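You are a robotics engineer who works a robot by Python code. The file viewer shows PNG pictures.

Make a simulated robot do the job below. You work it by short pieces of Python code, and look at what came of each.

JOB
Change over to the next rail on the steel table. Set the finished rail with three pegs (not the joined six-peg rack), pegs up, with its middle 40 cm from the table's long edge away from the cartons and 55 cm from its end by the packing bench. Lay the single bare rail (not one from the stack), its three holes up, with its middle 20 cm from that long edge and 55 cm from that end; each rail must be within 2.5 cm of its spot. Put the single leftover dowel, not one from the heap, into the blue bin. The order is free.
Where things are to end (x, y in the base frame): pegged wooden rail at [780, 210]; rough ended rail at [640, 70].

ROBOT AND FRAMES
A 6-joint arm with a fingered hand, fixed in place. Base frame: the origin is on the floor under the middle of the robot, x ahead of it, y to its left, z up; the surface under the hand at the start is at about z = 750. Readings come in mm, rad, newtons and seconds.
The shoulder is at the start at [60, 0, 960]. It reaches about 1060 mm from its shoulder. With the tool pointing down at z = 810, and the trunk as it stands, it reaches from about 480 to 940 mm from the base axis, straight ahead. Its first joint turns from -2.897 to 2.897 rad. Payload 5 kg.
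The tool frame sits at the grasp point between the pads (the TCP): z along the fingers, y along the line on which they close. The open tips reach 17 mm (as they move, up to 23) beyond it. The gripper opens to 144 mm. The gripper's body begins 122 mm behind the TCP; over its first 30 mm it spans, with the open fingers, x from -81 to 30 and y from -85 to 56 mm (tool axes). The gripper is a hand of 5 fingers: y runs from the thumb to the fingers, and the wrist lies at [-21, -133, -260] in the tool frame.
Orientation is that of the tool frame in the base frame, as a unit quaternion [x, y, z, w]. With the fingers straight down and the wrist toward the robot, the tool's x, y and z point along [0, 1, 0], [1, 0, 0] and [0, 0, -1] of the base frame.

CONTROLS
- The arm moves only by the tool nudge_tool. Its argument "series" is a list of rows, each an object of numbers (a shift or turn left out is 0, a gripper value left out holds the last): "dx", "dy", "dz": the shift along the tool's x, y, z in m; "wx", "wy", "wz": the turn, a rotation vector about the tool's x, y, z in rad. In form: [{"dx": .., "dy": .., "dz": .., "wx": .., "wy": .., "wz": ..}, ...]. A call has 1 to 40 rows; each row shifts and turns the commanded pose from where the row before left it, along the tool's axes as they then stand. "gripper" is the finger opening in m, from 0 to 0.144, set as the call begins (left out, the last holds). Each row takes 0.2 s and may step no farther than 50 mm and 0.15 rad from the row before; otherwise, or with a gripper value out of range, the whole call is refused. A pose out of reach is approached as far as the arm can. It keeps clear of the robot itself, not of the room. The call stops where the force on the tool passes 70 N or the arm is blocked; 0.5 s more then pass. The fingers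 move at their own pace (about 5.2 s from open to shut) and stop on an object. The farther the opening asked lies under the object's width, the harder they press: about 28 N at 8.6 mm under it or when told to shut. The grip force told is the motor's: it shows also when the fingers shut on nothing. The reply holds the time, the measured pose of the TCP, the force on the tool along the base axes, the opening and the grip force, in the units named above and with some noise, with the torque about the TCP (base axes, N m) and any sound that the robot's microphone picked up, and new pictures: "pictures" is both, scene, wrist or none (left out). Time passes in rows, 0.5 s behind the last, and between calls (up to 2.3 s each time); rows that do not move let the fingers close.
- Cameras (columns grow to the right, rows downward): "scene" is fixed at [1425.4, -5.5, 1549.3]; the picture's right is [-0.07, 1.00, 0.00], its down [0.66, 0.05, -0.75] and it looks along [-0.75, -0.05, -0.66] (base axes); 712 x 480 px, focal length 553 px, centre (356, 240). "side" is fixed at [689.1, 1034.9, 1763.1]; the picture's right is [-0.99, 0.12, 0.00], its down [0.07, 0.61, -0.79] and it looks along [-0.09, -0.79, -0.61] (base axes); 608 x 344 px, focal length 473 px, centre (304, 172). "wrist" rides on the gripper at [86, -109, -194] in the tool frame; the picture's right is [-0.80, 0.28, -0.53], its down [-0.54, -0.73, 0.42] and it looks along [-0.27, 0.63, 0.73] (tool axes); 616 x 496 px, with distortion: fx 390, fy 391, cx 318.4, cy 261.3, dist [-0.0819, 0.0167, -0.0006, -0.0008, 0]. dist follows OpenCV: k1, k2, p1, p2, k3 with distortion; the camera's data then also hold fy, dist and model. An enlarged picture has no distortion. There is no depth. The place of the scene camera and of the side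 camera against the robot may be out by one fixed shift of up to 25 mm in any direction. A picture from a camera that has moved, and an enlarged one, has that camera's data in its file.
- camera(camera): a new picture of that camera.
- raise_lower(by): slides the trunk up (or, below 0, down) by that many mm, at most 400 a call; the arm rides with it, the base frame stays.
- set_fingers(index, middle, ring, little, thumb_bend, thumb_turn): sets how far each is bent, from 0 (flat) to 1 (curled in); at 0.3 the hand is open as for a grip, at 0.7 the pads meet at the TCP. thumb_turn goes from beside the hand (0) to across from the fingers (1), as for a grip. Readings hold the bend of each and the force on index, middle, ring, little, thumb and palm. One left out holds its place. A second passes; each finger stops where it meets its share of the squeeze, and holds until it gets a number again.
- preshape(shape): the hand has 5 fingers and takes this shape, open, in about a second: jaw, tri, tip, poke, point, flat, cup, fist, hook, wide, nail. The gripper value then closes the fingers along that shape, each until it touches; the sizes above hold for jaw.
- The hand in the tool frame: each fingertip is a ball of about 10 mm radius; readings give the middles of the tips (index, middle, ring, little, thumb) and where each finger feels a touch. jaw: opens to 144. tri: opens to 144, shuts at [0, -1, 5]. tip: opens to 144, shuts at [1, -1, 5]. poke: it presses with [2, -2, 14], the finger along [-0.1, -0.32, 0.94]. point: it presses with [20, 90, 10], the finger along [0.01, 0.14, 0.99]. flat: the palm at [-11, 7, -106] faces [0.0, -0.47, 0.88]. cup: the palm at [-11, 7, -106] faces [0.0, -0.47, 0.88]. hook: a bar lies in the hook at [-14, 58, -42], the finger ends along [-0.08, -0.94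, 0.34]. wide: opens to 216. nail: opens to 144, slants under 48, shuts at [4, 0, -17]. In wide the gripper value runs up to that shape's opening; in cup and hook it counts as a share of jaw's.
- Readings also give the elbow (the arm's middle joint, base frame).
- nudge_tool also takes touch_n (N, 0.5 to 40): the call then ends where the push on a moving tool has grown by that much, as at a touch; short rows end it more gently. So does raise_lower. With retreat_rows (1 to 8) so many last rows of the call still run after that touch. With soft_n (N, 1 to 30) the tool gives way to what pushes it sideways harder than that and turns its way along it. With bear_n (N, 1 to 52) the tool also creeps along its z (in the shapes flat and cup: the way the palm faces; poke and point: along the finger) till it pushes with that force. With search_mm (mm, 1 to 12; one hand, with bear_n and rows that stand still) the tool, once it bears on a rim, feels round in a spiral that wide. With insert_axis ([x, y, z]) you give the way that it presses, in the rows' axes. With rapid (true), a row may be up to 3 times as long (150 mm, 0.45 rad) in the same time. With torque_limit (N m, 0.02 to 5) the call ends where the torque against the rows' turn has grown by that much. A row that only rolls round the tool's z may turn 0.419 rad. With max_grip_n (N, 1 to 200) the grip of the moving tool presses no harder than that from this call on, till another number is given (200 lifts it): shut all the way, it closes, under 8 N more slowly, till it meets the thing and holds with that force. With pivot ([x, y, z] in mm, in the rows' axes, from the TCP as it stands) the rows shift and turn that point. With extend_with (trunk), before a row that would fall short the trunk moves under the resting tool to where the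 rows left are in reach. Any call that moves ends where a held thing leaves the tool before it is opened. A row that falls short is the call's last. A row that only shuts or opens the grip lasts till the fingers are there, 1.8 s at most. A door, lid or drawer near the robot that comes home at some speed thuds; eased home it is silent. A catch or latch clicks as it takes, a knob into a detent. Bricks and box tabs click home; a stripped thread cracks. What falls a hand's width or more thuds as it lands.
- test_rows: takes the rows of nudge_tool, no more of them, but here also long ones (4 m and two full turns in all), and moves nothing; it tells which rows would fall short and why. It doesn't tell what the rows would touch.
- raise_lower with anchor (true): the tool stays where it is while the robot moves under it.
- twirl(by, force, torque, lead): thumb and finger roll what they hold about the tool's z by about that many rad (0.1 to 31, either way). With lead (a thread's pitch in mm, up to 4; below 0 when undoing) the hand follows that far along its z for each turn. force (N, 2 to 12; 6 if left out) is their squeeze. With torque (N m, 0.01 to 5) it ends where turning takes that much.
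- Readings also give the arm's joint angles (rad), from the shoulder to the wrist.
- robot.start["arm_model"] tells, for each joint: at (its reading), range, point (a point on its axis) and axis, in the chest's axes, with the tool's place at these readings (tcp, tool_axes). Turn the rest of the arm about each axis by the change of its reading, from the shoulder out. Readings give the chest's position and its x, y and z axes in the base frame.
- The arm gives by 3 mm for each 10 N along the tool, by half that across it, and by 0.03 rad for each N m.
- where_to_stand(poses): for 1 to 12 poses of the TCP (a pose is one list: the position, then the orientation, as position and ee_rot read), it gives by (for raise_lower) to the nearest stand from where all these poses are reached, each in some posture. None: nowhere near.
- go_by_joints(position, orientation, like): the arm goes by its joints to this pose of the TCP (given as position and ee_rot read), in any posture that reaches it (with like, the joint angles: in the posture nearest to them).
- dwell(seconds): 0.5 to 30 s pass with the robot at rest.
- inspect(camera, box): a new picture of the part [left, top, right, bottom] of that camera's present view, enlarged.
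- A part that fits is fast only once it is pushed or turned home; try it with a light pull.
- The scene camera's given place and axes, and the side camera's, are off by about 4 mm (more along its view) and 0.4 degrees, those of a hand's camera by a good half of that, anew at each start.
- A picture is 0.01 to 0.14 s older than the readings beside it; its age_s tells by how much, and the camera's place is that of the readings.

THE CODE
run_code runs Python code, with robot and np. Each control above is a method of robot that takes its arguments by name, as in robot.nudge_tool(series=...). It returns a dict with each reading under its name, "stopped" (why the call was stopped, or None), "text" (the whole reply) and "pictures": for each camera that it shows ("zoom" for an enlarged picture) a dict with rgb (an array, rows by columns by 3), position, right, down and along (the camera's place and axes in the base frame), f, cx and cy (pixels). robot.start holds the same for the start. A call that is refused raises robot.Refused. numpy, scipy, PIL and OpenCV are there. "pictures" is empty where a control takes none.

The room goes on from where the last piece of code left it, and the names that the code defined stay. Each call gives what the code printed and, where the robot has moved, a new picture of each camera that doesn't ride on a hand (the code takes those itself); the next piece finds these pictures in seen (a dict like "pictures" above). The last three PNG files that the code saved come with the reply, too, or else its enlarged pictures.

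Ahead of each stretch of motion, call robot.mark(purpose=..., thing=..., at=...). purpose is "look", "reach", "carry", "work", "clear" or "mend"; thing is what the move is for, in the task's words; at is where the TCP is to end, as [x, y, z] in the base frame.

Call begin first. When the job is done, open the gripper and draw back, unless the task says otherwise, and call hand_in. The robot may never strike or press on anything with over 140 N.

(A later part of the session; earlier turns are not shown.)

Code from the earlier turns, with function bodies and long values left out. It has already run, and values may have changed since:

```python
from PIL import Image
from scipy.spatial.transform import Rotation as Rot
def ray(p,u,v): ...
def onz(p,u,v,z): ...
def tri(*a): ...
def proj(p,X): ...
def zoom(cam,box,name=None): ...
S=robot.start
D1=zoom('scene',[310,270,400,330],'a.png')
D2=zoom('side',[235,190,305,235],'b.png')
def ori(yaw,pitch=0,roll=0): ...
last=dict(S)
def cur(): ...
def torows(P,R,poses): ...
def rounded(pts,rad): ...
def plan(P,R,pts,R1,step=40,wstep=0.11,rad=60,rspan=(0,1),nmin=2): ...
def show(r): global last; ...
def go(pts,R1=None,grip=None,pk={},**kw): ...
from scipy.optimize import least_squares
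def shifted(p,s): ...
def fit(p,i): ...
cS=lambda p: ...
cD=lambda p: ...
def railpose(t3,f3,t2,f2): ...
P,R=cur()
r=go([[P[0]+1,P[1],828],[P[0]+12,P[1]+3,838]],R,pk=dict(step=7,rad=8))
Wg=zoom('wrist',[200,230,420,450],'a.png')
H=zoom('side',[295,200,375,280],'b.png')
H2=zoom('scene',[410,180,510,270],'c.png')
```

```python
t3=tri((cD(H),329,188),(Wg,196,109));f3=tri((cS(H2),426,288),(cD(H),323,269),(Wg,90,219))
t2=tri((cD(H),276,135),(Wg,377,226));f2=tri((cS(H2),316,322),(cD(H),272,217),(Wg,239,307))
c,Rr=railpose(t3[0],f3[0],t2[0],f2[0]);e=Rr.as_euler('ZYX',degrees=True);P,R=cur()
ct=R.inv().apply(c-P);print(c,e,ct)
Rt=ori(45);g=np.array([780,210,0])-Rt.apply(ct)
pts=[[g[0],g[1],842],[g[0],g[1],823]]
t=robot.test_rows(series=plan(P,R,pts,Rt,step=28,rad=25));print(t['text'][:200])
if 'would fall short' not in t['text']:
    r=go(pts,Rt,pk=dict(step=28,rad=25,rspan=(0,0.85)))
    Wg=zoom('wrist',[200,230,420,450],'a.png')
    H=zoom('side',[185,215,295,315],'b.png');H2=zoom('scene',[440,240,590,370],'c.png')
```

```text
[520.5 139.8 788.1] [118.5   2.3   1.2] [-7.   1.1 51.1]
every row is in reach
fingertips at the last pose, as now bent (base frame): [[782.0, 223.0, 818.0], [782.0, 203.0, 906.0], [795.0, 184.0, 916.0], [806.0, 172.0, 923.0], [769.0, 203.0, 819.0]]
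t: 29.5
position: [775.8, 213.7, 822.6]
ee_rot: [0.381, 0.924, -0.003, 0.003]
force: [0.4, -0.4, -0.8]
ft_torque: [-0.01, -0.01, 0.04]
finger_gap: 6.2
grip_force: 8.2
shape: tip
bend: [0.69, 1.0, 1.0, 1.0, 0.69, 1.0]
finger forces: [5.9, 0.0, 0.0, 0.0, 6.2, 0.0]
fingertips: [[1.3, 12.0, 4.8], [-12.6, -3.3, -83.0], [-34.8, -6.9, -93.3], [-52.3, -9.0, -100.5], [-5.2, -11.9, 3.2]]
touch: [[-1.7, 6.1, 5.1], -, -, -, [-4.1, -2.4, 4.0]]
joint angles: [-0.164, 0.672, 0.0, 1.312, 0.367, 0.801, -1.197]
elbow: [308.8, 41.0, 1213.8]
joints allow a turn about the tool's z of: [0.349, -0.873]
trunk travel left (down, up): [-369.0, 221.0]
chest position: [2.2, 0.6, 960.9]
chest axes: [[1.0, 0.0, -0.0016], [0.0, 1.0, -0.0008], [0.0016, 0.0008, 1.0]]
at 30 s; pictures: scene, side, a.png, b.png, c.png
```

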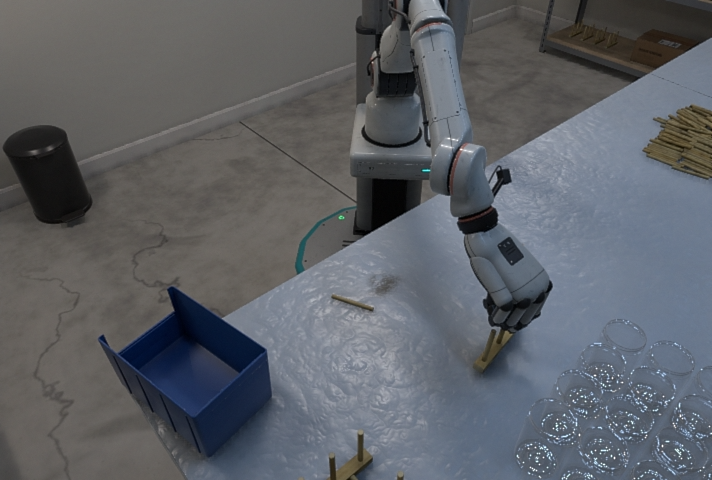

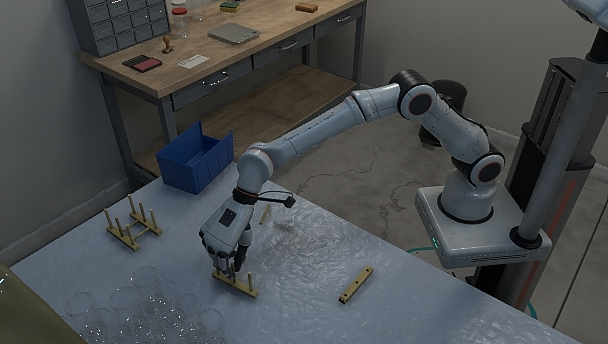

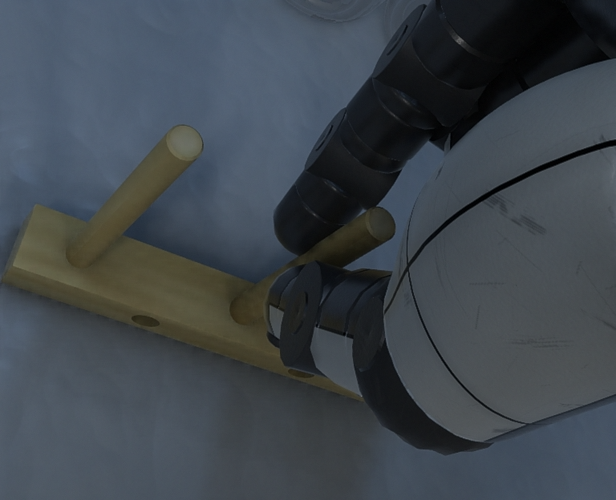

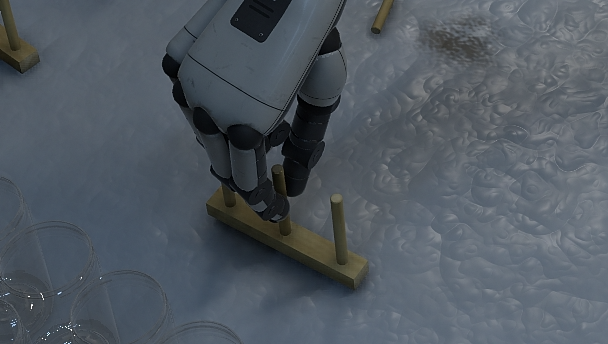

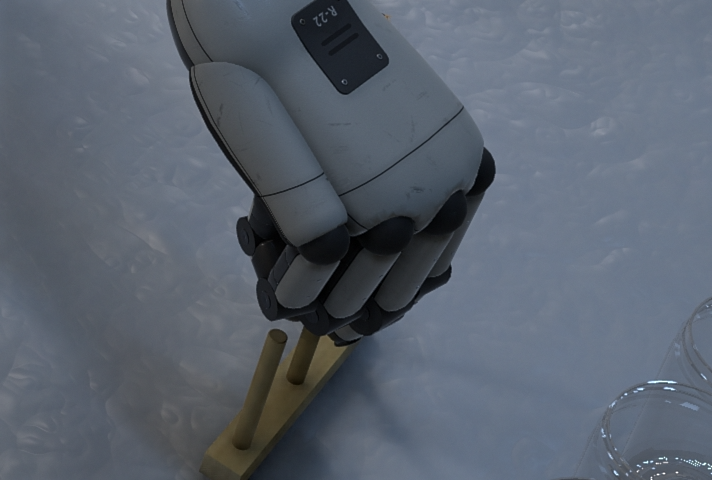

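```python
r=robot.nudge_tool(series=[{'dz':0.0025},{'dz':0.002},{'dz':0.0015},{'dz':0.001}],touch_n=2.5);show(r)
P,R=cur()
if P[2]<819.5:
    robot.mark(purpose='clear',thing='finished rail with three pegs',at=[float(P[0]),float(P[1]),880])
    r=robot.nudge_tool(series=[{},{}],gripper=0.036);show(r)
Wg=zoom('wrist',[200,230,420,450],'a.png')
H=zoom('side',[185,215,295,315],'b.png');H2=zoom('scene',[440,270,590,390],'c.png')
```

```text
t: 30.6
position: [775.1, 213.7, 815.5]
ee_rot: [0.381, 0.924, -0.003, 0.003]
force: [0.7, -0.2, -1.0]
ft_torque: [-0.01, 0.02, -0.02]
finger_gap: 6.2
grip_force: 7.9
shape: tip
bend: [0.69, 1.0, 1.0, 1.0, 0.69, 1.0]
finger forces: [5.9, 0.0, 0.1, 0.0, 6.1, 0.0]
fingertips: [[1.3, 12.0, 4.8], [-12.6, -3.3, -83.0], [-34.8, -6.9, -93.3], [-52.3, -9.0, -100.5], [-5.2, -11.9, 3.2]]
touch: [[-2.0, 6.5, 5.4], -, -, -, [-3.8, -2.7, 3.6]]
joint angles: [-0.164, 0.677, 0.0, 1.318, 0.379, 0.791, -1.206]
elbow: [310.8, 40.9, 1213.4]
joints allow a turn about the tool's z of: [0.349, -0.873]
trunk travel left (down, up): [-369.0, 221.0]
chest position: [2.2, 0.6, 960.9]
chest axes: [[1.0, 0.0, -0.0016], [0.0, 1.0, -0.0008], [0.0016, 0.0008, 1.0]]
t: 32.5
position: [775.1, 213.7, 815.5]
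ee_rot: [0.381, 0.924, -0.003, 0.003]
force: [0.0, 0.6, 0.0]
mean force: [-0.16, -0.13, -0.14]
ft_torque: [-0.02, -0.02, 0.01]
finger_gap: 35.5
grip_force: 0.0
shape: tip
bend: [0.59, 0.93, 0.95, 0.96, 0.61, 1.0]
finger forces: [0.0, 0.1, 0.0, 0.0, 0.1, 0.0]
fingertips: [[0.6, 28.0, 6.2], [-11.4, -5.4, -67.6], [-34.8, -10.3, -79.5], [-52.0, -11.1, -88.0], [-0.4, -29.1, 4.7]]
joint angles: [-0.164, 0.677, 0.0, 1.318, 0.377, 0.791, -1.206]
elbow: [310.8, 40.9, 1213.4]
joints allow a turn about the tool's z of: [0.349, -0.873]
trunk travel left (down, up): [-369.0, 221.0]
chest position: [2.2, 0.6, 960.9]
chest axes: [[1.0, 0.0, -0.0016], [0.0, 1.0, -0.0008], [0.0016, 0.0008, 1.0]]
at 33 s; pictures: scene, side, a.png, b.png, c.png
```

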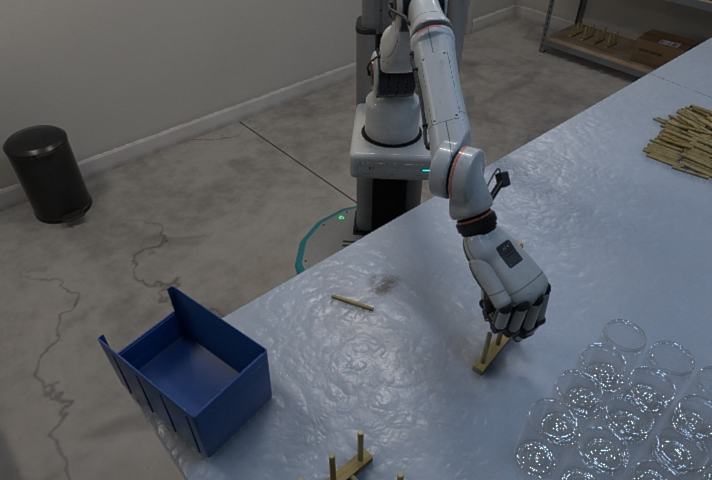

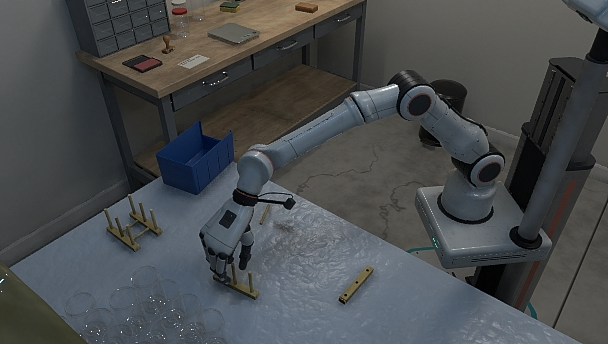

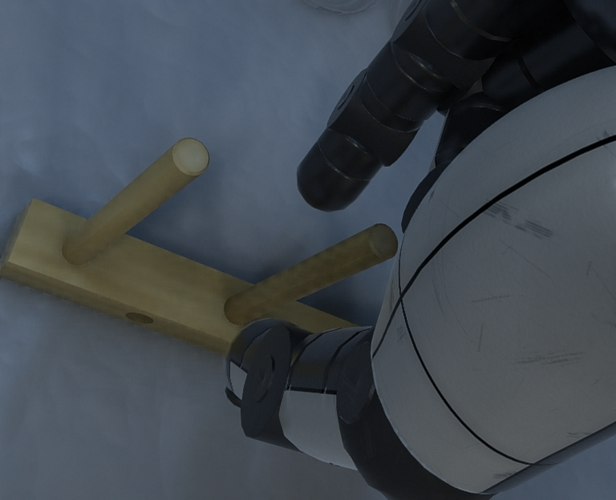

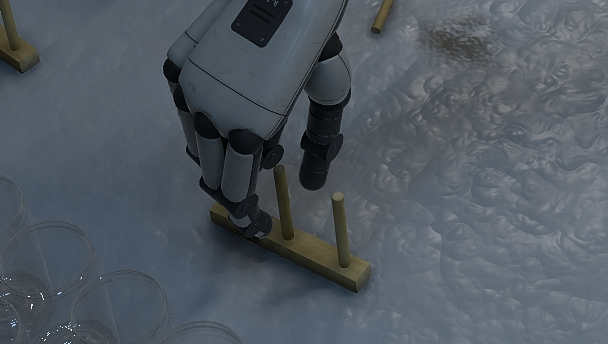

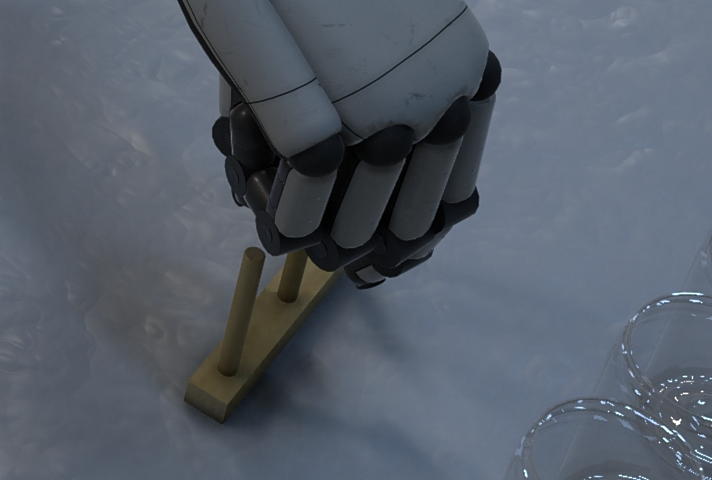

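```python
print(onz(Wg,383,242,842.5),onz(Wg,237,309,765.5),onz(cD(H),287,235,765.5),onz(cS(H2),287,295,765.5))
M=S['arm_model']
def fk(q):
    Rm=Rot.identity();t=np.zeros(3);pts=[]
    for i in range(7):
        if i==2: continue
        a=np.array(M['axis'][i]);p=np.array(M['point'][i]);Ri=Rot.from_rotvec(a*(q[i]-M['at'][i]))
        pts.append(Rm.apply(p)+t+[0,0,960.3])
        t=t+Rm.apply(p-Ri.apply(p));Rm=Rm*Ri
    return Rm.apply(M['tcp'])+t+[0,0,960.3],Rm*Rot.from_matrix(np.array(M['tool_axes']).T),pts
def ik(P,R,q0):
    def f(q):
        p,r,_=fk(q);return np.r_[(p-P)/200,(r*R.inv()).as_rotvec(),1e-4*(q-q0)]
    s=least_squares(f,q0);return s.x,np.linalg.norm(s.fun[:6])
def sim(rows,P=None,R=None,q=None,verbose=True):
    if P is None: P,R=cur();q=np.array(last['joint angles'])
    out=[]
    for r in rows:
        P=P+R.apply([r.get(k,0)*1000 for k in('dx','dy','dz')]);R=R*Rot.from_rotvec([r.get(k,0) for k in('wx','wy','wz')])
        q,e=ik(P,R,q);out.append(q)
        if verbose: print(P,[round(float(x),2) for x in q],round(e,3))
    return P,R,q
P,R=cur()
pts=[[P[0],P[1],905],[520,235,905],[453,239,830]]
rowsB=plan(P,R,pts,ori(-45),step=40,wstep=0.14,rad=45,rspan=(0.14,0.9))
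sim(rowsB)
print(robot.test_rows(series=rowsB)['text'])
```

```text
[779.4 207.9 842.5] [779.3 208.1 765.5] [779.7 207.4 765.5] [776.7 208.  765.5]
[775.1 213.7 821.9] [-0.17, 0.68, -0.0, 1.3, 0.36, 0.8, -1.19] 0.0
[775.1 213.7 831.6] [-0.17, 0.67, -0.0, 1.29, 0.34, 0.82, -1.18] 0.0
[775.1 213.7 844.3] [-0.17, 0.66, 0.0, 1.28, 0.32, 0.85, -1.17] 0.0
[775.1 213.7 860. ] [-0.17, 0.65, 0.0, 1.26, 0.29, 0.88, -1.15] 0.0
[772.7 213.9 878.2] [-0.17, 0.62, 0.0, 1.26, 0.26, 0.9, -1.11] 0.0
[761.8 214.8 895.6] [-0.19, 0.55, 0.0, 1.33, 0.2, 0.84, -0.94] 0.0
[740.9 216.6 904.2] [-0.22, 0.46, 0.0, 1.44, 0.12, 0.75, -0.73] 0.0
[716.3 218.6 905. ] [-0.26, 0.38, 0.0, 1.56, 0.01, 0.67, -0.47] 0.0
[690.4 220.8 905. ] [-0.31, 0.3, 0.0, 1.67, -0.17, 0.62, -0.15] 0.0
[663.5 223.  905. ] [-0.36, 0.23, 0.0, 1.76, -0.39, 0.61, 0.19] 0.0
[636.1 225.3 905. ] [-0.43, 0.17, 0.0, 1.83, -0.61, 0.66, 0.51] 0.0
[608.8 227.6 905. ] [-0.49, 0.12, 0.0, 1.89, -0.78, 0.75, 0.77] 0.0
[581.9 229.8 905. ] [-0.56, 0.09, 0.0, 1.94, -0.9, 0.87, 0.97] 0.0
[555.9 232.  904.6] [-0.62, 0.06, 0.0, 1.97, -0.99, 1.0, 1.12] 0.0
[531.8 233.9 899.7] [-0.68, 0.05, 0.0, 1.99, -1.05, 1.11, 1.25] 0.0
[511.2 235.4 889.8] [-0.73, 0.06, -0.0, 2.01, -1.08, 1.21, 1.36] 0.0
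[495.1 236.5 876.7] [-0.77, 0.08, -0.0, 2.02, -1.1, 1.28, 1.47] 0.0
[482.6 237.2 863.2] [-0.79, 0.11, -0.0, 2.02, -1.1, 1.33, 1.55] 0.0
[472.2 237.9 851.5] [-0.81, 0.11, -0.0, 2.05, -1.1, 1.32, 1.6] 0.0
[463.7 238.4 842. ] [-0.83, 0.11, -0.0, 2.08, -1.1, 1.31, 1.64] 0.0
[457.3 238.7 834.8] [-0.84, 0.11, -0.0, 2.1, -1.1, 1.3, 1.66] 0.0
[453. 239. 830.] [-0.84, 0.11, -0.0, 2.11, -1.1, 1.29, 1.68] 0.0
every row is in reach
fingertips at the last pose, as now bent (base frame): [[474.0, 219.0, 824.0], [441.0, 235.0, 898.0], [422.0, 221.0, 909.0], [409.0, 210.0, 918.0], [433.0, 259.0, 826.0]]
at 33 s; pictures: scene, side
```

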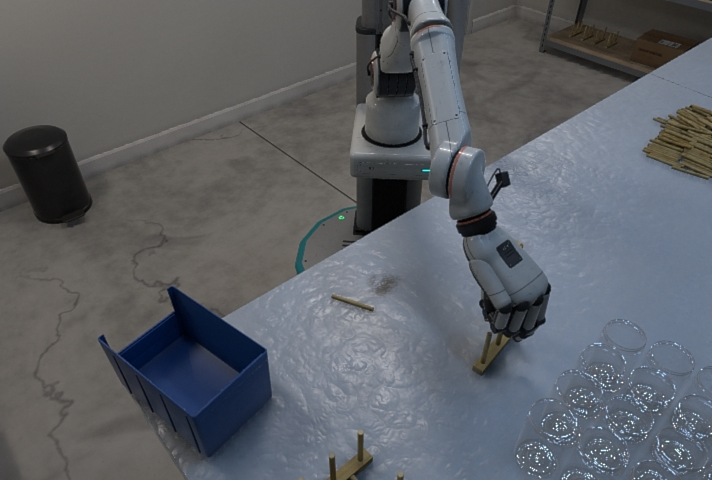

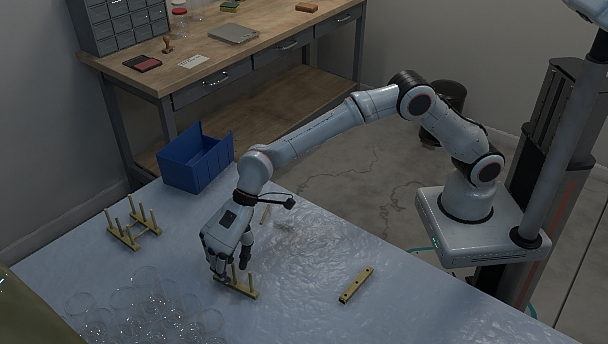

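```python
P,R=cur()
r=go([[P[0],P[1],885]],R,grip=60,pk=dict(step=25))
robot.mark(purpose='reach',thing='single bare rail',at=[453,239,752])
show(robot.preshape(shape='nail'))
Rb=ori(-45)
r=go([[700,220,905],[530,233,885],[453,239,800]],Rb,grip=34,pk=dict(step=40,wstep=0.13,rad=60,rspan=(0,0.88)),pictures='wrist')
Image.fromarray(r['pictures']['wrist']['rgb']).save('b.png')
Wg=zoom('wrist',[150,230,400,470],'a.png')
H2=zoom('scene',[440,160,560,270],'c.png')
```

```text
t: 33.8
position: [777.0, 213.9, 886.3]
ee_rot: [0.381, 0.924, -0.002, 0.004]
force: [0.7, -0.2, -0.7]
ft_torque: [-0.01, 0.0, -0.01]
finger_gap: 57.3
grip_force: 0.0
shape: tip
bend: [0.53, 0.93, 0.95, 0.96, 0.54, 1.0]
finger forces: [0.1, 0.1, 0.0, 0.0, 0.0, 0.0]
fingertips: [[-0.3, 40.0, 5.9], [-12.0, -5.0, -66.9], [-34.8, -10.3, -79.5], [-52.0, -11.1, -88.0], [-0.2, -41.2, 4.8]]
joint angles: [-0.164, 0.623, 0.0, 1.232, 0.258, 0.932, -1.14]
elbow: [293.8, 39.0, 1224.8]
joints allow a turn about the tool's z of: [2.094, -0.698]
trunk travel left (down, up): [-369.0, 221.0]
chest position: [2.1, 0.6, 960.9]
chest axes: [[1.0, 0.0, -0.0016], [0.0, 1.0, -0.0008], [0.0016, 0.0008, 1.0]]
t: 34.7
position: [776.9, 213.9, 885.9]
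ee_rot: [0.381, 0.924, -0.003, 0.003]
force: [-0.3, 0.4, 0.3]
ft_torque: [-0.02, 0.01, -0.01]
finger_gap: 139.0
grip_force: 0.1
shape: nail
bend: [0.3, 0.93, 0.95, 0.96, 0.32, 0.97]
finger forces: [0.1, 0.0, 0.0, 0.1, 0.1, 0.1]
fingertips: [[-0.3, 80.0, 3.6], [-12.0, -5.0, -66.9], [-34.8, -10.3, -79.5], [-52.0, -11.1, -88.0], [0.3, -81.4, 3.1]]
joint angles: [-0.162, 0.623, 0.0, 1.232, 0.258, 0.932, -1.14]
elbow: [293.8, 39.0, 1224.8]
trunk travel left (down, up): [-369.0, 221.0]
chest position: [2.1, 0.6, 960.9]
chest axes: [[1.0, 0.0, -0.0016], [0.0, 1.0, -0.0008], [0.0016, 0.0008, 1.0]]
t: 39.1
position: [450.7, 237.9, 799.9]
ee_rot: [0.924, 0.383, 0.002, -0.003]
force: [0.2, -0.8, -0.4]
ft_torque: [0.0, 0.03, -0.03]
finger_gap: 34.3
grip_force: 0.0
shape: nail
bend: [0.71, 0.93, 0.95, 0.96, 0.48, 1.0]
finger forces: [0.0, 0.1, 0.0, 0.1, 0.1, 0.0]
fingertips: [[3.0, 27.2, -15.8], [-12.9, -5.1, -67.1], [-35.3, -9.1, -78.3], [-51.0, -10.9, -88.3], [3.4, -28.5, -18.2]]
joint angles: [-0.843, 0.145, 0.0, 2.152, -1.103, 1.216, 1.765]
elbow: [120.5, 66.1, 1304.9]
joints allow a turn about the tool's z of: [2.443, -1.047]
trunk travel left (down, up): [-369.0, 221.0]
chest position: [0.9, -0.5, 960.4]
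chest axes: [[1.0, 0.0, -0.0004], [0.0, 1.0, -0.0012], [0.0004, 0.0012, 1.0]]
at 39 s; pictures: scene, side, b.png, a.png, c.png
```

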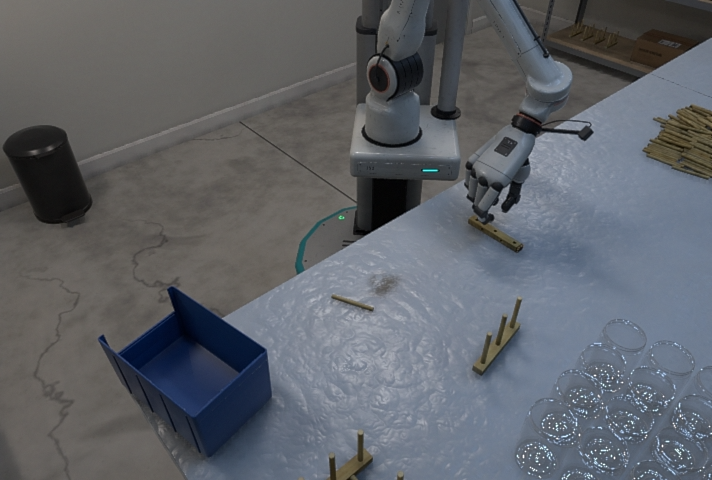

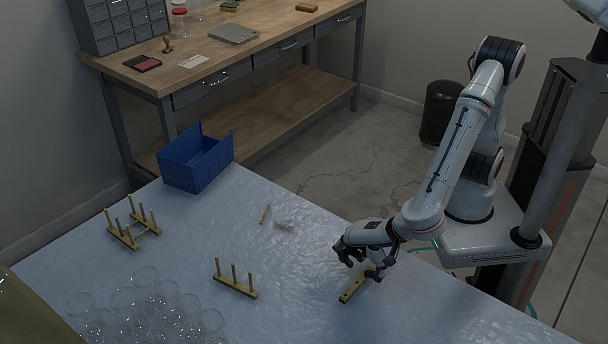

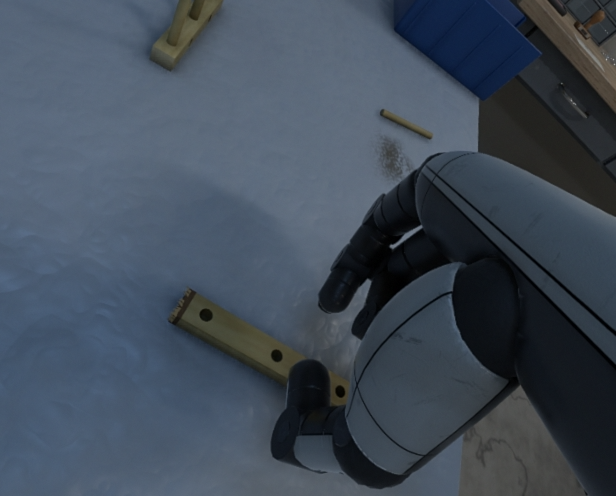

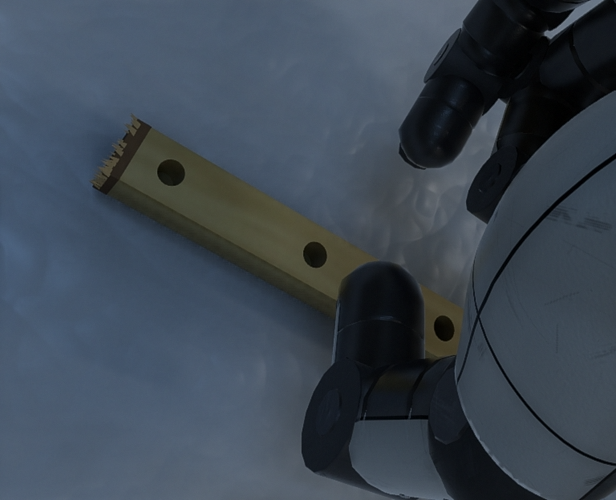

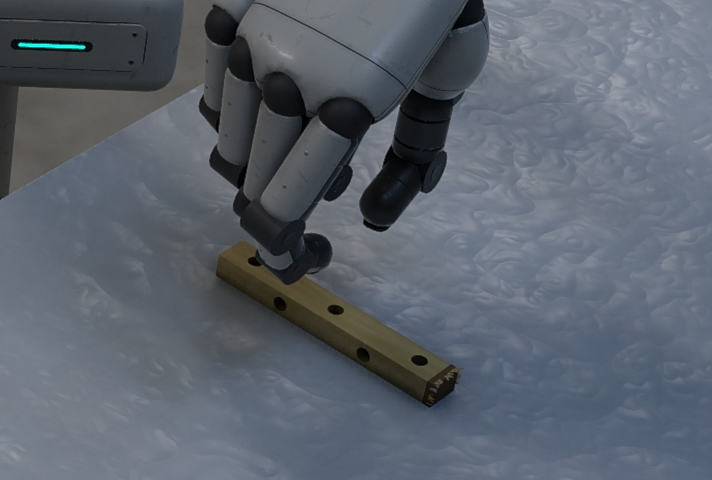

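```python
hs=[onz(Wg,*p,765.5) for p in [(171,173),(315,254.5),(444,328)]];print(hs)
cb=(hs[1]+np.array([455.6,241.7,765.5]))/2
g=cb-Rb.apply([3.2,-0.5,0]);print(g)
r=go([[g[0],g[1],780],[g[0],g[1],753]],Rb,pk=dict(step=15,rad=10))
P,R=cur();print('rail in tool',R.inv().apply(cb-P))
r=go([[g[0],g[1],743]],Rb,pk=dict(step=3),touch_n=2.5)
Wg=zoom('wrist',[150,230,400,470],'a.png')
H2=zoom('scene',[455,190,545,260],'c.png');H=zoom('side',[320,245,400,315],'b.png')
```

```text
[array([492.7, 282. , 765.5]), array([455.5, 244.1, 765.5]), array([418.1, 206.3, 765.5])]
[453.6 240.3 765.5]
t: 40.6
position: [455.2, 240.7, 752.8]
ee_rot: [0.924, 0.383, -0.001, -0.002]
force: [0.3, 0.1, -1.1]
ft_torque: [0.02, 0.02, -0.02]
finger_gap: 34.3
grip_force: 0.0
shape: nail
bend: [0.71, 0.93, 0.95, 0.96, 0.48, 1.0]
finger forces: [0.0, 0.0, 0.1, 0.0, 0.0, 0.0]
fingertips: [[3.0, 27.2, -15.8], [-12.9, -5.1, -67.1], [-35.3, -9.1, -78.3], [-51.0, -10.9, -88.3], [3.4, -28.5, -18.2]]
joint angles: [-0.84, 0.246, 0.0, 2.162, -1.122, 1.124, 1.883]
elbow: [142.3, 90.2, 1293.4]
joints allow a turn about the tool's z of: [2.443, -1.222]
trunk travel left (down, up): [-369.0, 221.0]
chest position: [1.0, -0.4, 960.4]
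chest axes: [[1.0, 0.0, -0.0005], [0.0, 1.0, -0.0012], [0.0005, 0.0012, 1.0]]
rail in tool [  1.8  -1.4 -12.7]
t: 42.1
position: [453.2, 242.0, 744.0]
ee_rot: [0.924, 0.383, -0.002, 0.004]
force: [-0.2, -0.7, 1.6]
ft_torque: [-0.04, -0.05, -0.05]
finger_gap: 34.9
grip_force: 0.1
shape: nail
bend: [0.71, 0.93, 0.95, 0.96, 0.48, 1.0]
finger forces: [1.6, 0.0, 0.0, 0.0, 0.0, 0.1]
fingertips: [[3.0, 27.2, -15.8], [-12.9, -5.1, -67.1], [-35.3, -9.1, -78.3], [-51.0, -10.9, -88.3], [3.4, -28.5, -18.2]]
touch: [[8.0, 22.1, -5.7], -, -, -, -]
joint angles: [-0.848, 0.271, 0.0, 2.162, -1.134, 1.121, 1.908]
elbow: [145.9, 101.2, 1291.3]
joints allow a turn about the tool's z of: [2.443, -5.061]
trunk travel left (down, up): [-369.0, 221.0]
chest position: [0.9, -0.5, 960.5]
chest axes: [[1.0, 0.0, -0.0004], [0.0, 1.0, -0.0012], [0.0004, 0.0012, 1.0]]
at 42 s; pictures: scene, side, a.png, c.png, b.png
```

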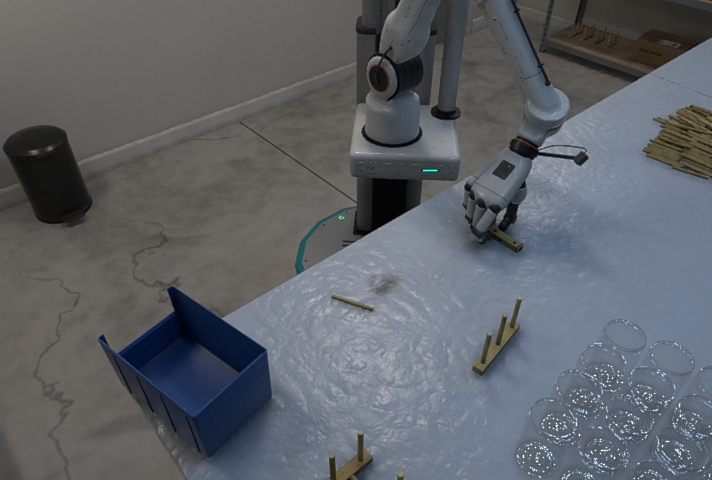

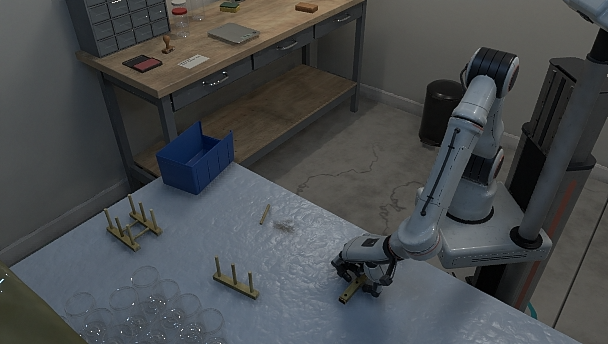

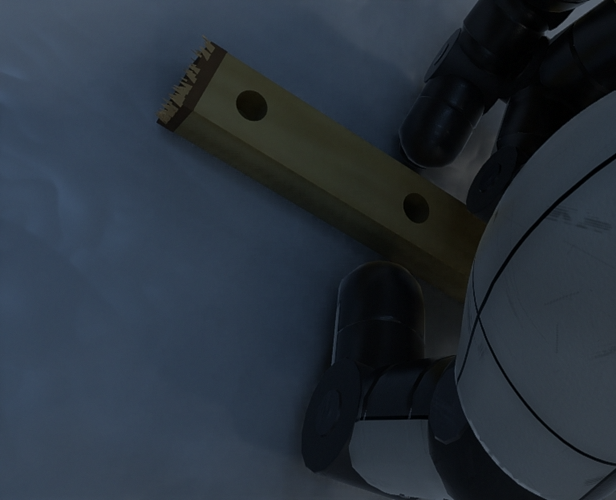

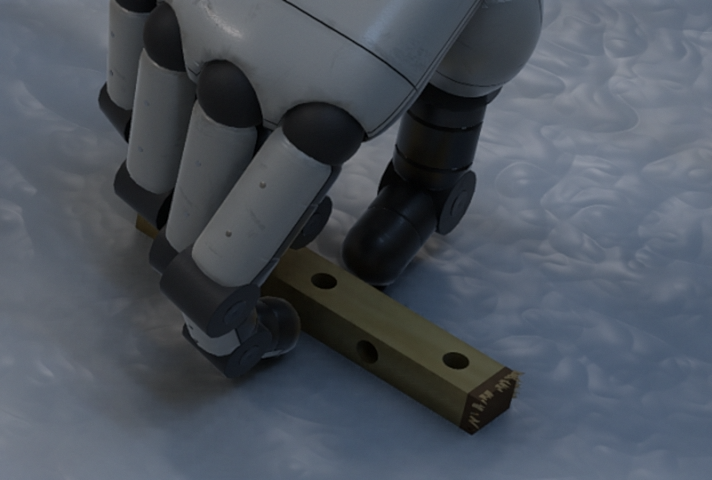

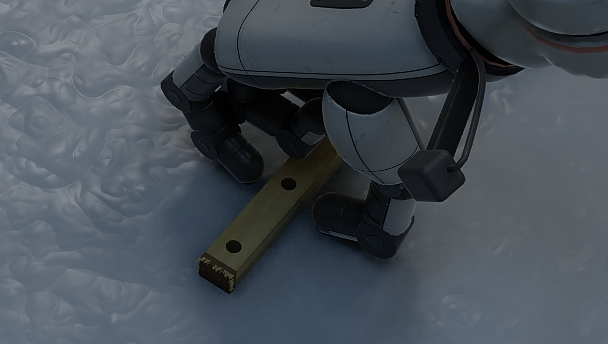

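```python
r=robot.nudge_tool(series=[{}]*6,gripper=0.0,max_grip_n=6,bear_n=3);show(r)
Wg=zoom('wrist',[150,230,400,470],'a.png')
H2=zoom('scene',[455,190,545,260],'c.png');H=zoom('side',[320,245,400,315],'b.png')
```

```text
t: 44.5
position: [452.6, 241.2, 743.4]
ee_rot: [0.924, 0.383, -0.002, 0.003]
force: [-1.9, 0.5, 2.5]
mean force: [-0.14, -0.19, 2.6]
ft_torque: [-0.03, 0.02, 0.0]
finger_gap: 15.1
grip_force: 5.6
shape: nail
bend: [0.74, 1.0, 1.0, 1.0, 0.5, 1.0]
finger forces: [7.2, 0.1, 0.1, 0.1, 6.1, 0.1]
fingertips: [[3.7, 15.7, -17.8], [-12.2, -3.8, -82.2], [-35.7, -9.8, -92.4], [-51.4, -8.1, -98.6], [3.4, -20.5, -18.6]]
touch: [[5.2, 8.3, -14.1], -, -, -, [3.0, -12.4, -17.9]]
joint angles: [-0.845, 0.271, 0.0, 2.164, -1.134, 1.117, 1.909]
elbow: [146.2, 99.8, 1292.3]
joints allow a turn about the tool's z of: [2.443, -5.061]
trunk travel left (down, up): [-369.0, 221.0]
chest position: [0.8, -0.4, 960.4]
chest axes: [[1.0, 0.0001, -0.0004], [-0.0001, 1.0, -0.0012], [0.0004, 0.0012, 1.0]]
at 45 s; pictures: scene, side, a.png, c.png, b.png
```

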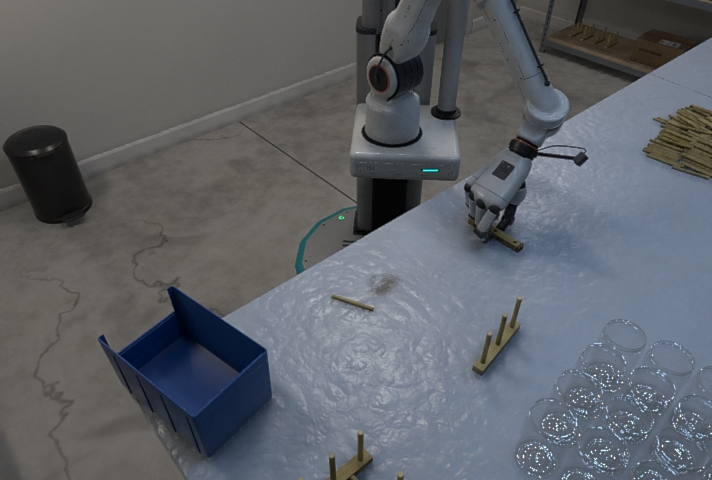

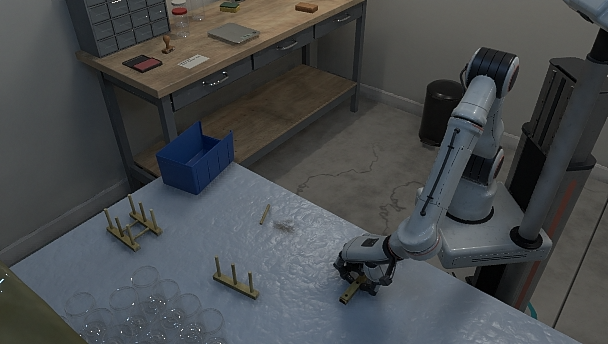

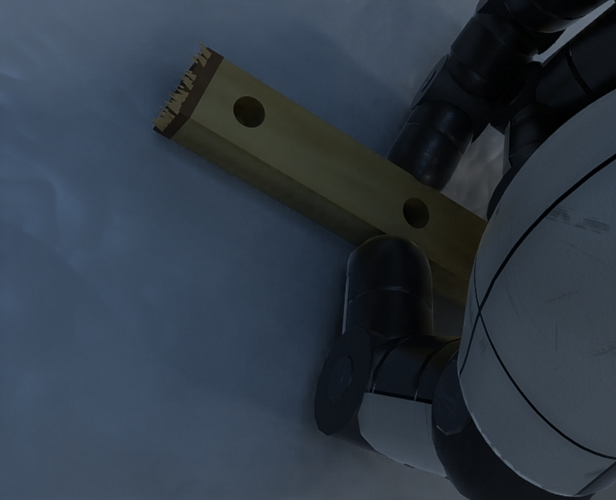

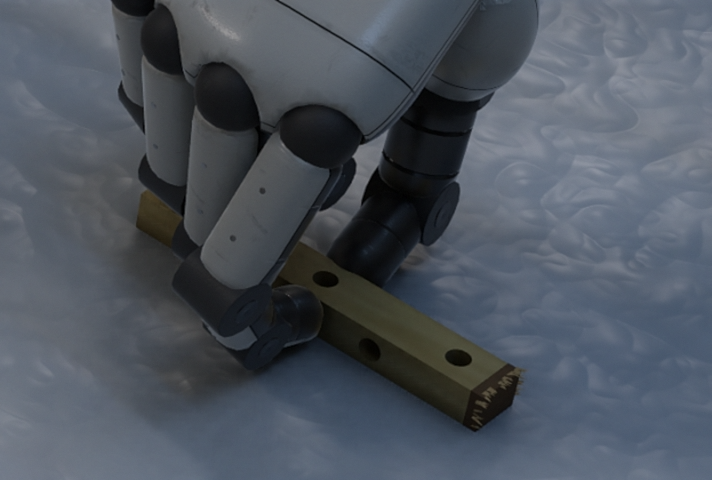

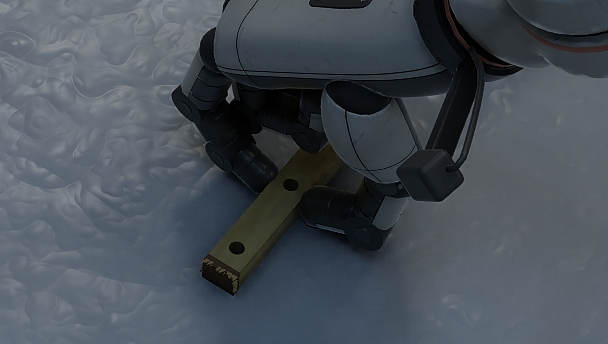

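```python
P,R=cur();zb=P[2]
cbt=R.inv().apply(onz(Wg,416,213,765.5)-P);print(cbt)
gb=np.array([640,70,0])-Rb.apply(cbt)
robot.mark(purpose='carry',thing='single bare rail',at=[float(gb[0]),float(gb[1]),744])
r=robot.nudge_tool(series=[{'dz':-0.005},{'dz':-0.008},{'dz':-0.008},{'dz':-0.005}]);show(r)
Wg=zoom('wrist',[150,230,400,470],'a.png')
H2=zoom('scene',[455,180,545,260],'c.png');H=zoom('side',[320,245,400,315],'b.png')
```

```text
[  4.7  -0.5 -22.1]
t: 46.4
position: [454.3, 240.3, 767.9]
ee_rot: [0.924, 0.383, -0.003, 0.004]
force: [-0.1, 0.3, -0.3]
ft_torque: [-0.02, -0.03, -0.01]
finger_gap: 14.7
grip_force: 6.2
shape: nail
bend: [0.73, 1.0, 1.0, 1.0, 0.5, 1.0]
finger forces: [5.3, 0.1, 0.1, 0.1, 5.3, 0.0]
fingertips: [[4.0, 15.9, -15.8], [-11.9, -2.1, -82.2], [-35.9, -5.4, -93.4], [-52.5, -7.3, -100.4], [2.7, -20.2, -18.2]]
touch: [[3.6, 9.1, -16.1], -, -, -, [3.2, -11.4, -18.4]]
joint angles: [-0.845, 0.222, 0.0, 2.152, -1.121, 1.168, 1.838]
elbow: [135.9, 87.1, 1297.1]
joints allow a turn about the tool's z of: [2.443, -1.047]
trunk travel left (down, up): [-369.0, 221.0]
chest position: [1.0, -0.4, 960.4]
chest axes: [[1.0, 0.0, -0.0005], [0.0, 1.0, -0.0012], [0.0005, 0.0012, 1.0]]
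at 46 s; pictures: scene, side, a.png, c.png, b.png
```

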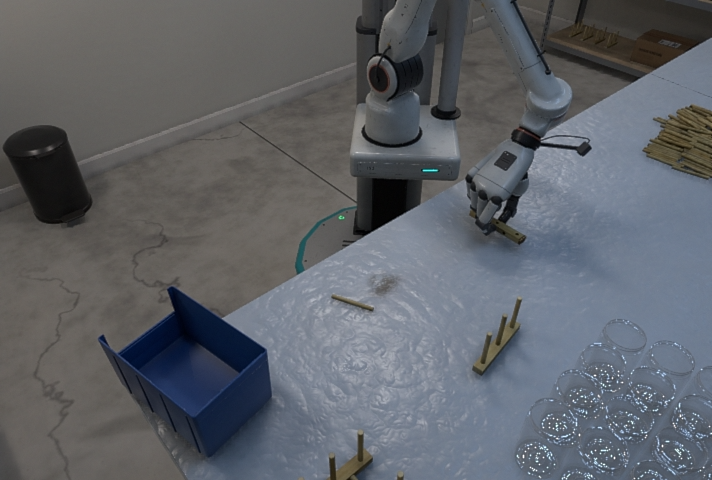

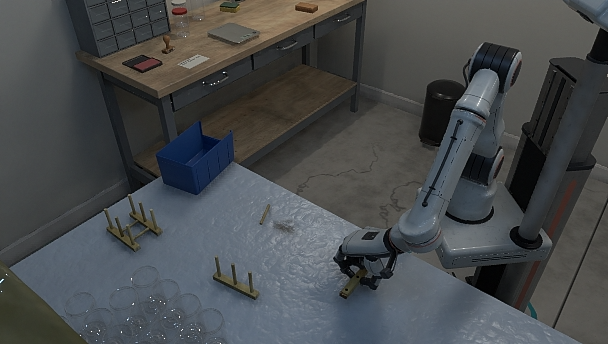

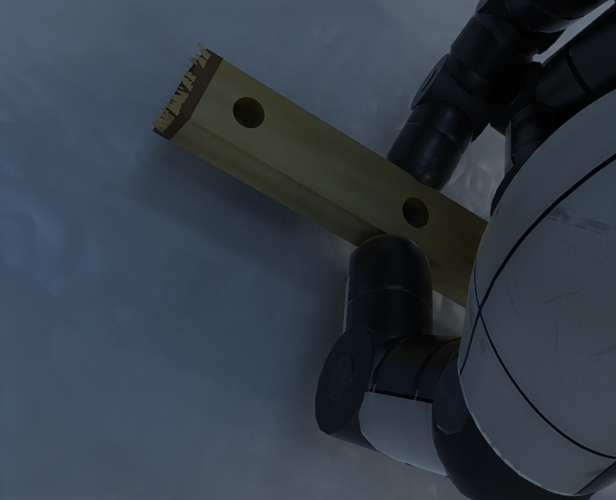

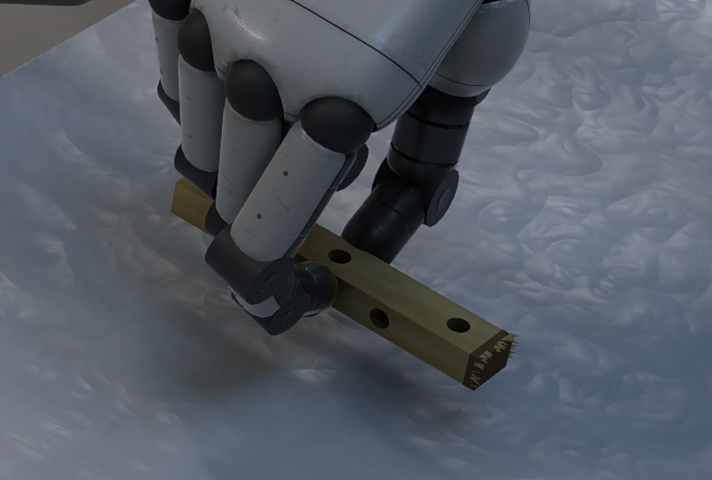

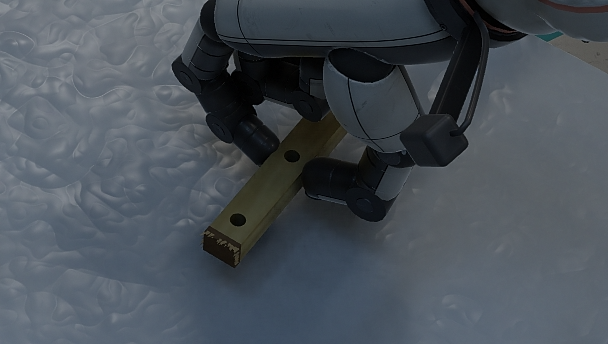

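```python
P,R=cur()
gb=np.array([640,70,0])-Rb.apply([4.2,-1,0])
pts=[[gb[0],gb[1],776],[gb[0],gb[1],751]]
rows=plan(P,R,pts,Rb,step=32,rad=30);t=robot.test_rows(series=rows);print(t['text'][:100]);print(sim(rows,verbose=False)[2])
if 'would fall short' not in t['text']:
    r=robot.nudge_tool(series=rows);show(r)
    if r['stopped'] is None and r['finger_gap']>12:
        r=go([[gb[0],gb[1],743.5]],Rb,pk=dict(step=3),touch_n=2.5)
Wg=zoom('wrist',[150,230,400,470],'a.png')
H2=zoom('scene',[370,230,480,330],'c.png');H=zoom('side',[240,200,330,280],'b.png')
```

```text
every row is in reach
fingertips at the last pose, as now bent (base frame): [[651.0, 58.0, 767.0], 
[-0.3  0.4 -0.   2.  -1.2  0.8  1.6]
t: 49.8
position: [636.0, 67.3, 751.8]
ee_rot: [0.924, 0.383, -0.001, 0.0]
force: [0.6, 0.1, 0.6]
ft_torque: [0.03, -0.03, -0.01]
finger_gap: 14.7
grip_force: 6.1
shape: nail
bend: [0.73, 1.0, 1.0, 1.0, 0.5, 1.0]
finger forces: [5.2, 0.0, 0.1, 0.1, 5.3, 0.0]
fingertips: [[4.0, 15.9, -15.8], [-11.9, -2.1, -82.2], [-35.9, -5.4, -93.4], [-52.5, -7.3, -100.4], [2.7, -20.2, -18.2]]
touch: [[3.7, 8.6, -15.7], -, -, -, [2.9, -11.9, -18.2]]
joint angles: [-0.304, 0.386, 0.0, 1.967, -1.182, 0.822, 1.609]
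elbow: [223.1, 52.5, 1272.8]
joints allow a turn about the tool's z of: [2.967, -0.698]
trunk travel left (down, up): [-369.0, 221.0]
chest position: [2.0, 0.7, 959.0]
chest axes: [[1.0, 0.0, -0.001], [0.0, 1.0, -0.0008], [0.001, 0.0008, 1.0]]
t: 51.0
position: [638.6, 67.0, 743.8]
ee_rot: [0.925, 0.379, 0.004, -0.001]
force: [-0.2, 0.1, 1.6]
ft_torque: [-0.01, -0.02, 0.02]
finger_gap: 14.9
grip_force: 6.0
shape: nail
bend: [0.73, 1.0, 1.0, 1.0, 0.5, 1.0]
finger forces: [6.5, 0.0, 0.0, 0.0, 5.6, 0.1]
fingertips: [[4.0, 15.9, -15.8], [-11.9, -2.1, -82.2], [-35.9, -5.4, -93.4], [-52.5, -7.3, -100.4], [2.7, -20.2, -18.2]]
touch: [[5.7, 9.1, -15.1], -, -, -, [3.1, -10.8, -18.5]]
joint angles: [-0.298, 0.4, 0.0, 1.967, -1.19, 0.803, 1.642]
elbow: [225.1, 50.6, 1268.4]
joints allow a turn about the tool's z of: [2.967, -0.698]
trunk travel left (down, up): [-369.0, 221.0]
chest position: [2.0, 0.7, 959.1]
chest axes: [[1.0, 0.0, -0.001], [0.0, 1.0, -0.0008], [0.001, 0.0008, 1.0]]
at 51 s; pictures: scene, side, a.png, c.png, b.png
```

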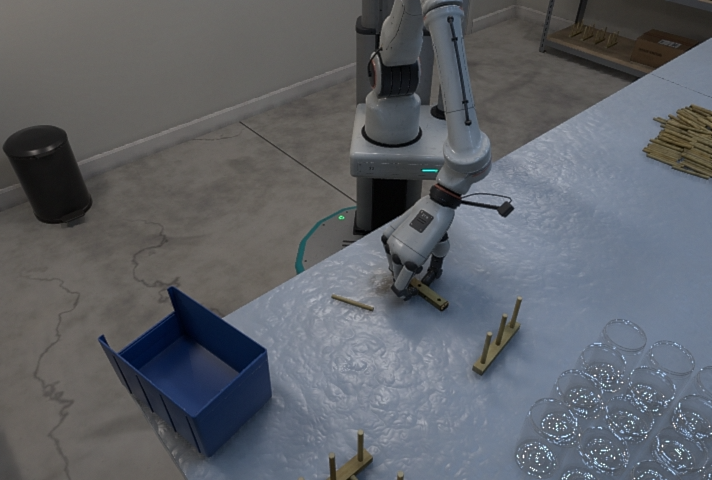

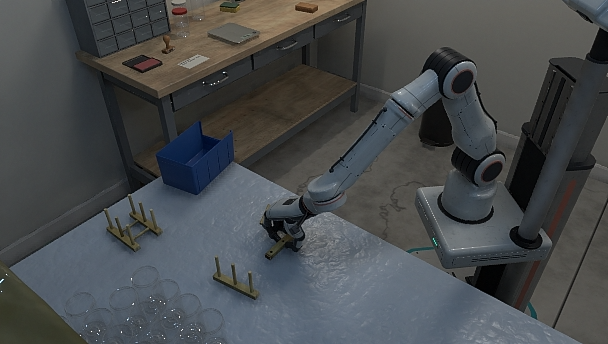

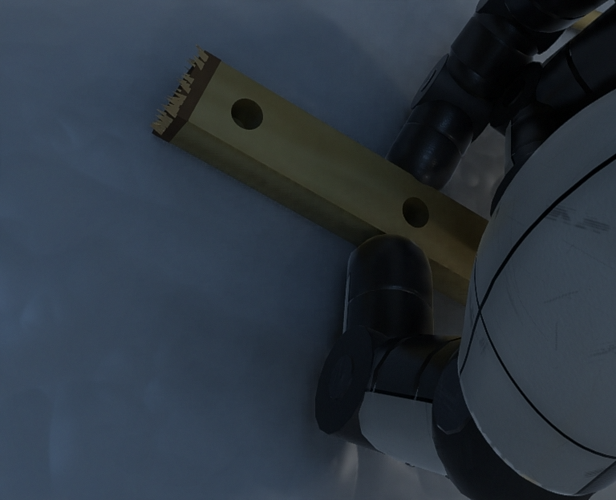

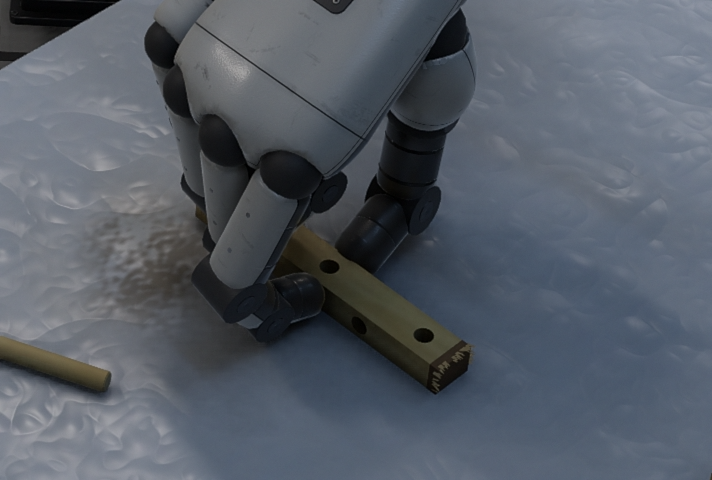

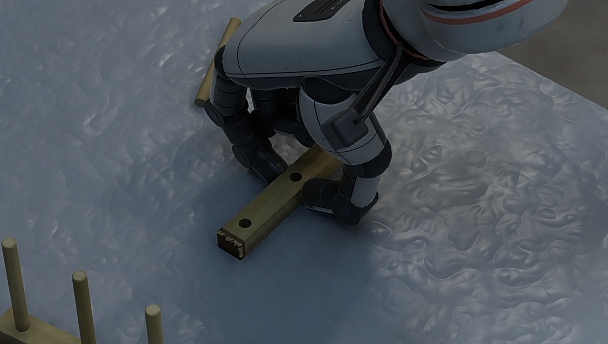

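```python
print('bare rail middle',onz(Wg,415,212,765.5),onz(cD(H),295,177,765.5),onz(cS(H2),329,267,765.5))
d1=tri((cS(D1),175,211),(cD(D2),297,115));d2=tri((cS(D1),499,316),(cD(D2),234,258));print(d1,d2)
dc=(d1[0]+d2[0])/2;dv=d2[0]-d1[0];yd=np.degrees(np.arctan2(dv[1],dv[0]))-90;print(dc,yd)
Rd=ori(yd);gd=dc-Rd.apply([3.5,-0.5,0])
P,R=cur()
robot.mark(purpose='clear',thing='single bare rail',at=[float(P[0]),float(P[1]),float(P[2])])
r=robot.nudge_tool(series=[{}],gripper=0.033);show(r)
robot.mark(purpose='reach',thing='single leftover dowel',at=[float(gd[0]),float(gd[1]),744])
P,R=cur()
if r['finger_gap']>27:
    rows=plan(P,R,[[P[0],P[1],800],[gd[0],gd[1],795],[gd[0],gd[1],772]],Rd,step=30,rad=28,rspan=(0.2,0.95))
    t=robot.test_rows(series=rows);print(t['text'][:100]);print(sim(rows,verbose=False)[2])
    if 'would fall short' not in t['text']:
        r=robot.nudge_tool(series=rows);show(r)
Wg=zoom('wrist',[180,250,400,450],'a.png')
H2=zoom('scene',[305,235,455,335],'c.png')
```

```text
bare rail middle [639.7  71.4 765.5] [640.2  67.7 765.5] [639.4  68.6 765.5]
(array([ 671.6, -105.3,  756.3]), [0.7, 0.7]) (array([701.6, -21.9, 756.5]), [0.4, 0.4])
[686.6 -63.6 756.4] -19.798593811076884
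t: 52.5
position: [638.4, 67.2, 744.2]
ee_rot: [0.925, 0.381, 0.005, -0.001]
force: [-0.1, 1.0, 2.1]
mean force: [0.11, 0.34, 1.49]
ft_torque: [-0.03, -0.05, -0.03]
finger_gap: 37.9
grip_force: 0.1
shape: nail
bend: [0.7, 0.93, 0.97, 0.98, 0.48, 1.0]
finger forces: [2.0, 0.1, 0.0, 0.1, 0.0, 0.0]
fingertips: [[2.1, 30.1, -15.2], [-12.0, -5.5, -68.2], [-34.9, -9.3, -81.7], [-52.3, -10.8, -90.5], [2.9, -28.0, -17.7]]
touch: [[8.4, 25.2, -6.4], -, -, -, -]
joint angles: [-0.3, 0.4, 0.0, 1.969, -1.192, 0.805, 1.644]
elbow: [225.1, 50.6, 1268.4]
joints allow a turn about the tool's z of: [2.967, -0.698]
trunk travel left (down, up): [-369.0, 221.0]
chest position: [1.9, 0.8, 959.1]
chest axes: [[1.0, 0.0, -0.001], [0.0, 1.0, -0.0008], [0.001, 0.0008, 1.0]]
every row is in reach
fingertips at the last pose, as now bent (base frame): [[715.0, -76.0, 787.0],
[ 0.1  0.4 -0.   1.9 -0.7  0.3  0.8]
t: 55.0
position: [685.7, -67.7, 771.6]
ee_rot: [0.818, 0.576, -0.001, -0.002]
force: [0.8, 0.4, -0.9]
ft_torque: [-0.01, 0.02, -0.02]
finger_gap: 34.6
grip_force: 0.0
shape: nail
bend: [0.71, 0.93, 0.95, 0.96, 0.48, 1.0]
finger forces: [0.0, 0.0, 0.1, 0.1, 0.1, 0.0]
fingertips: [[3.0, 28.0, -15.8], [-11.8, -5.1, -66.7], [-34.5, -10.1, -77.8], [-51.2, -11.5, -88.6], [2.9, -28.0, -17.7]]
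joint angles: [0.089, 0.367, 0.0, 1.932, -0.693, 0.305, 0.73]
elbow: [222.5, -13.5, 1275.4]
joints allow a turn about the tool's z of: [2.618, 0.0]
trunk travel left (down, up): [-369.0, 221.0]
chest position: [2.1, 0.2, 959.1]
chest axes: [[1.0, 0.0, -0.0012], [0.0, 1.0, -0.0002], [0.0012, 0.0002, 1.0]]
at 55 s; pictures: scene, side, a.png, c.png
```

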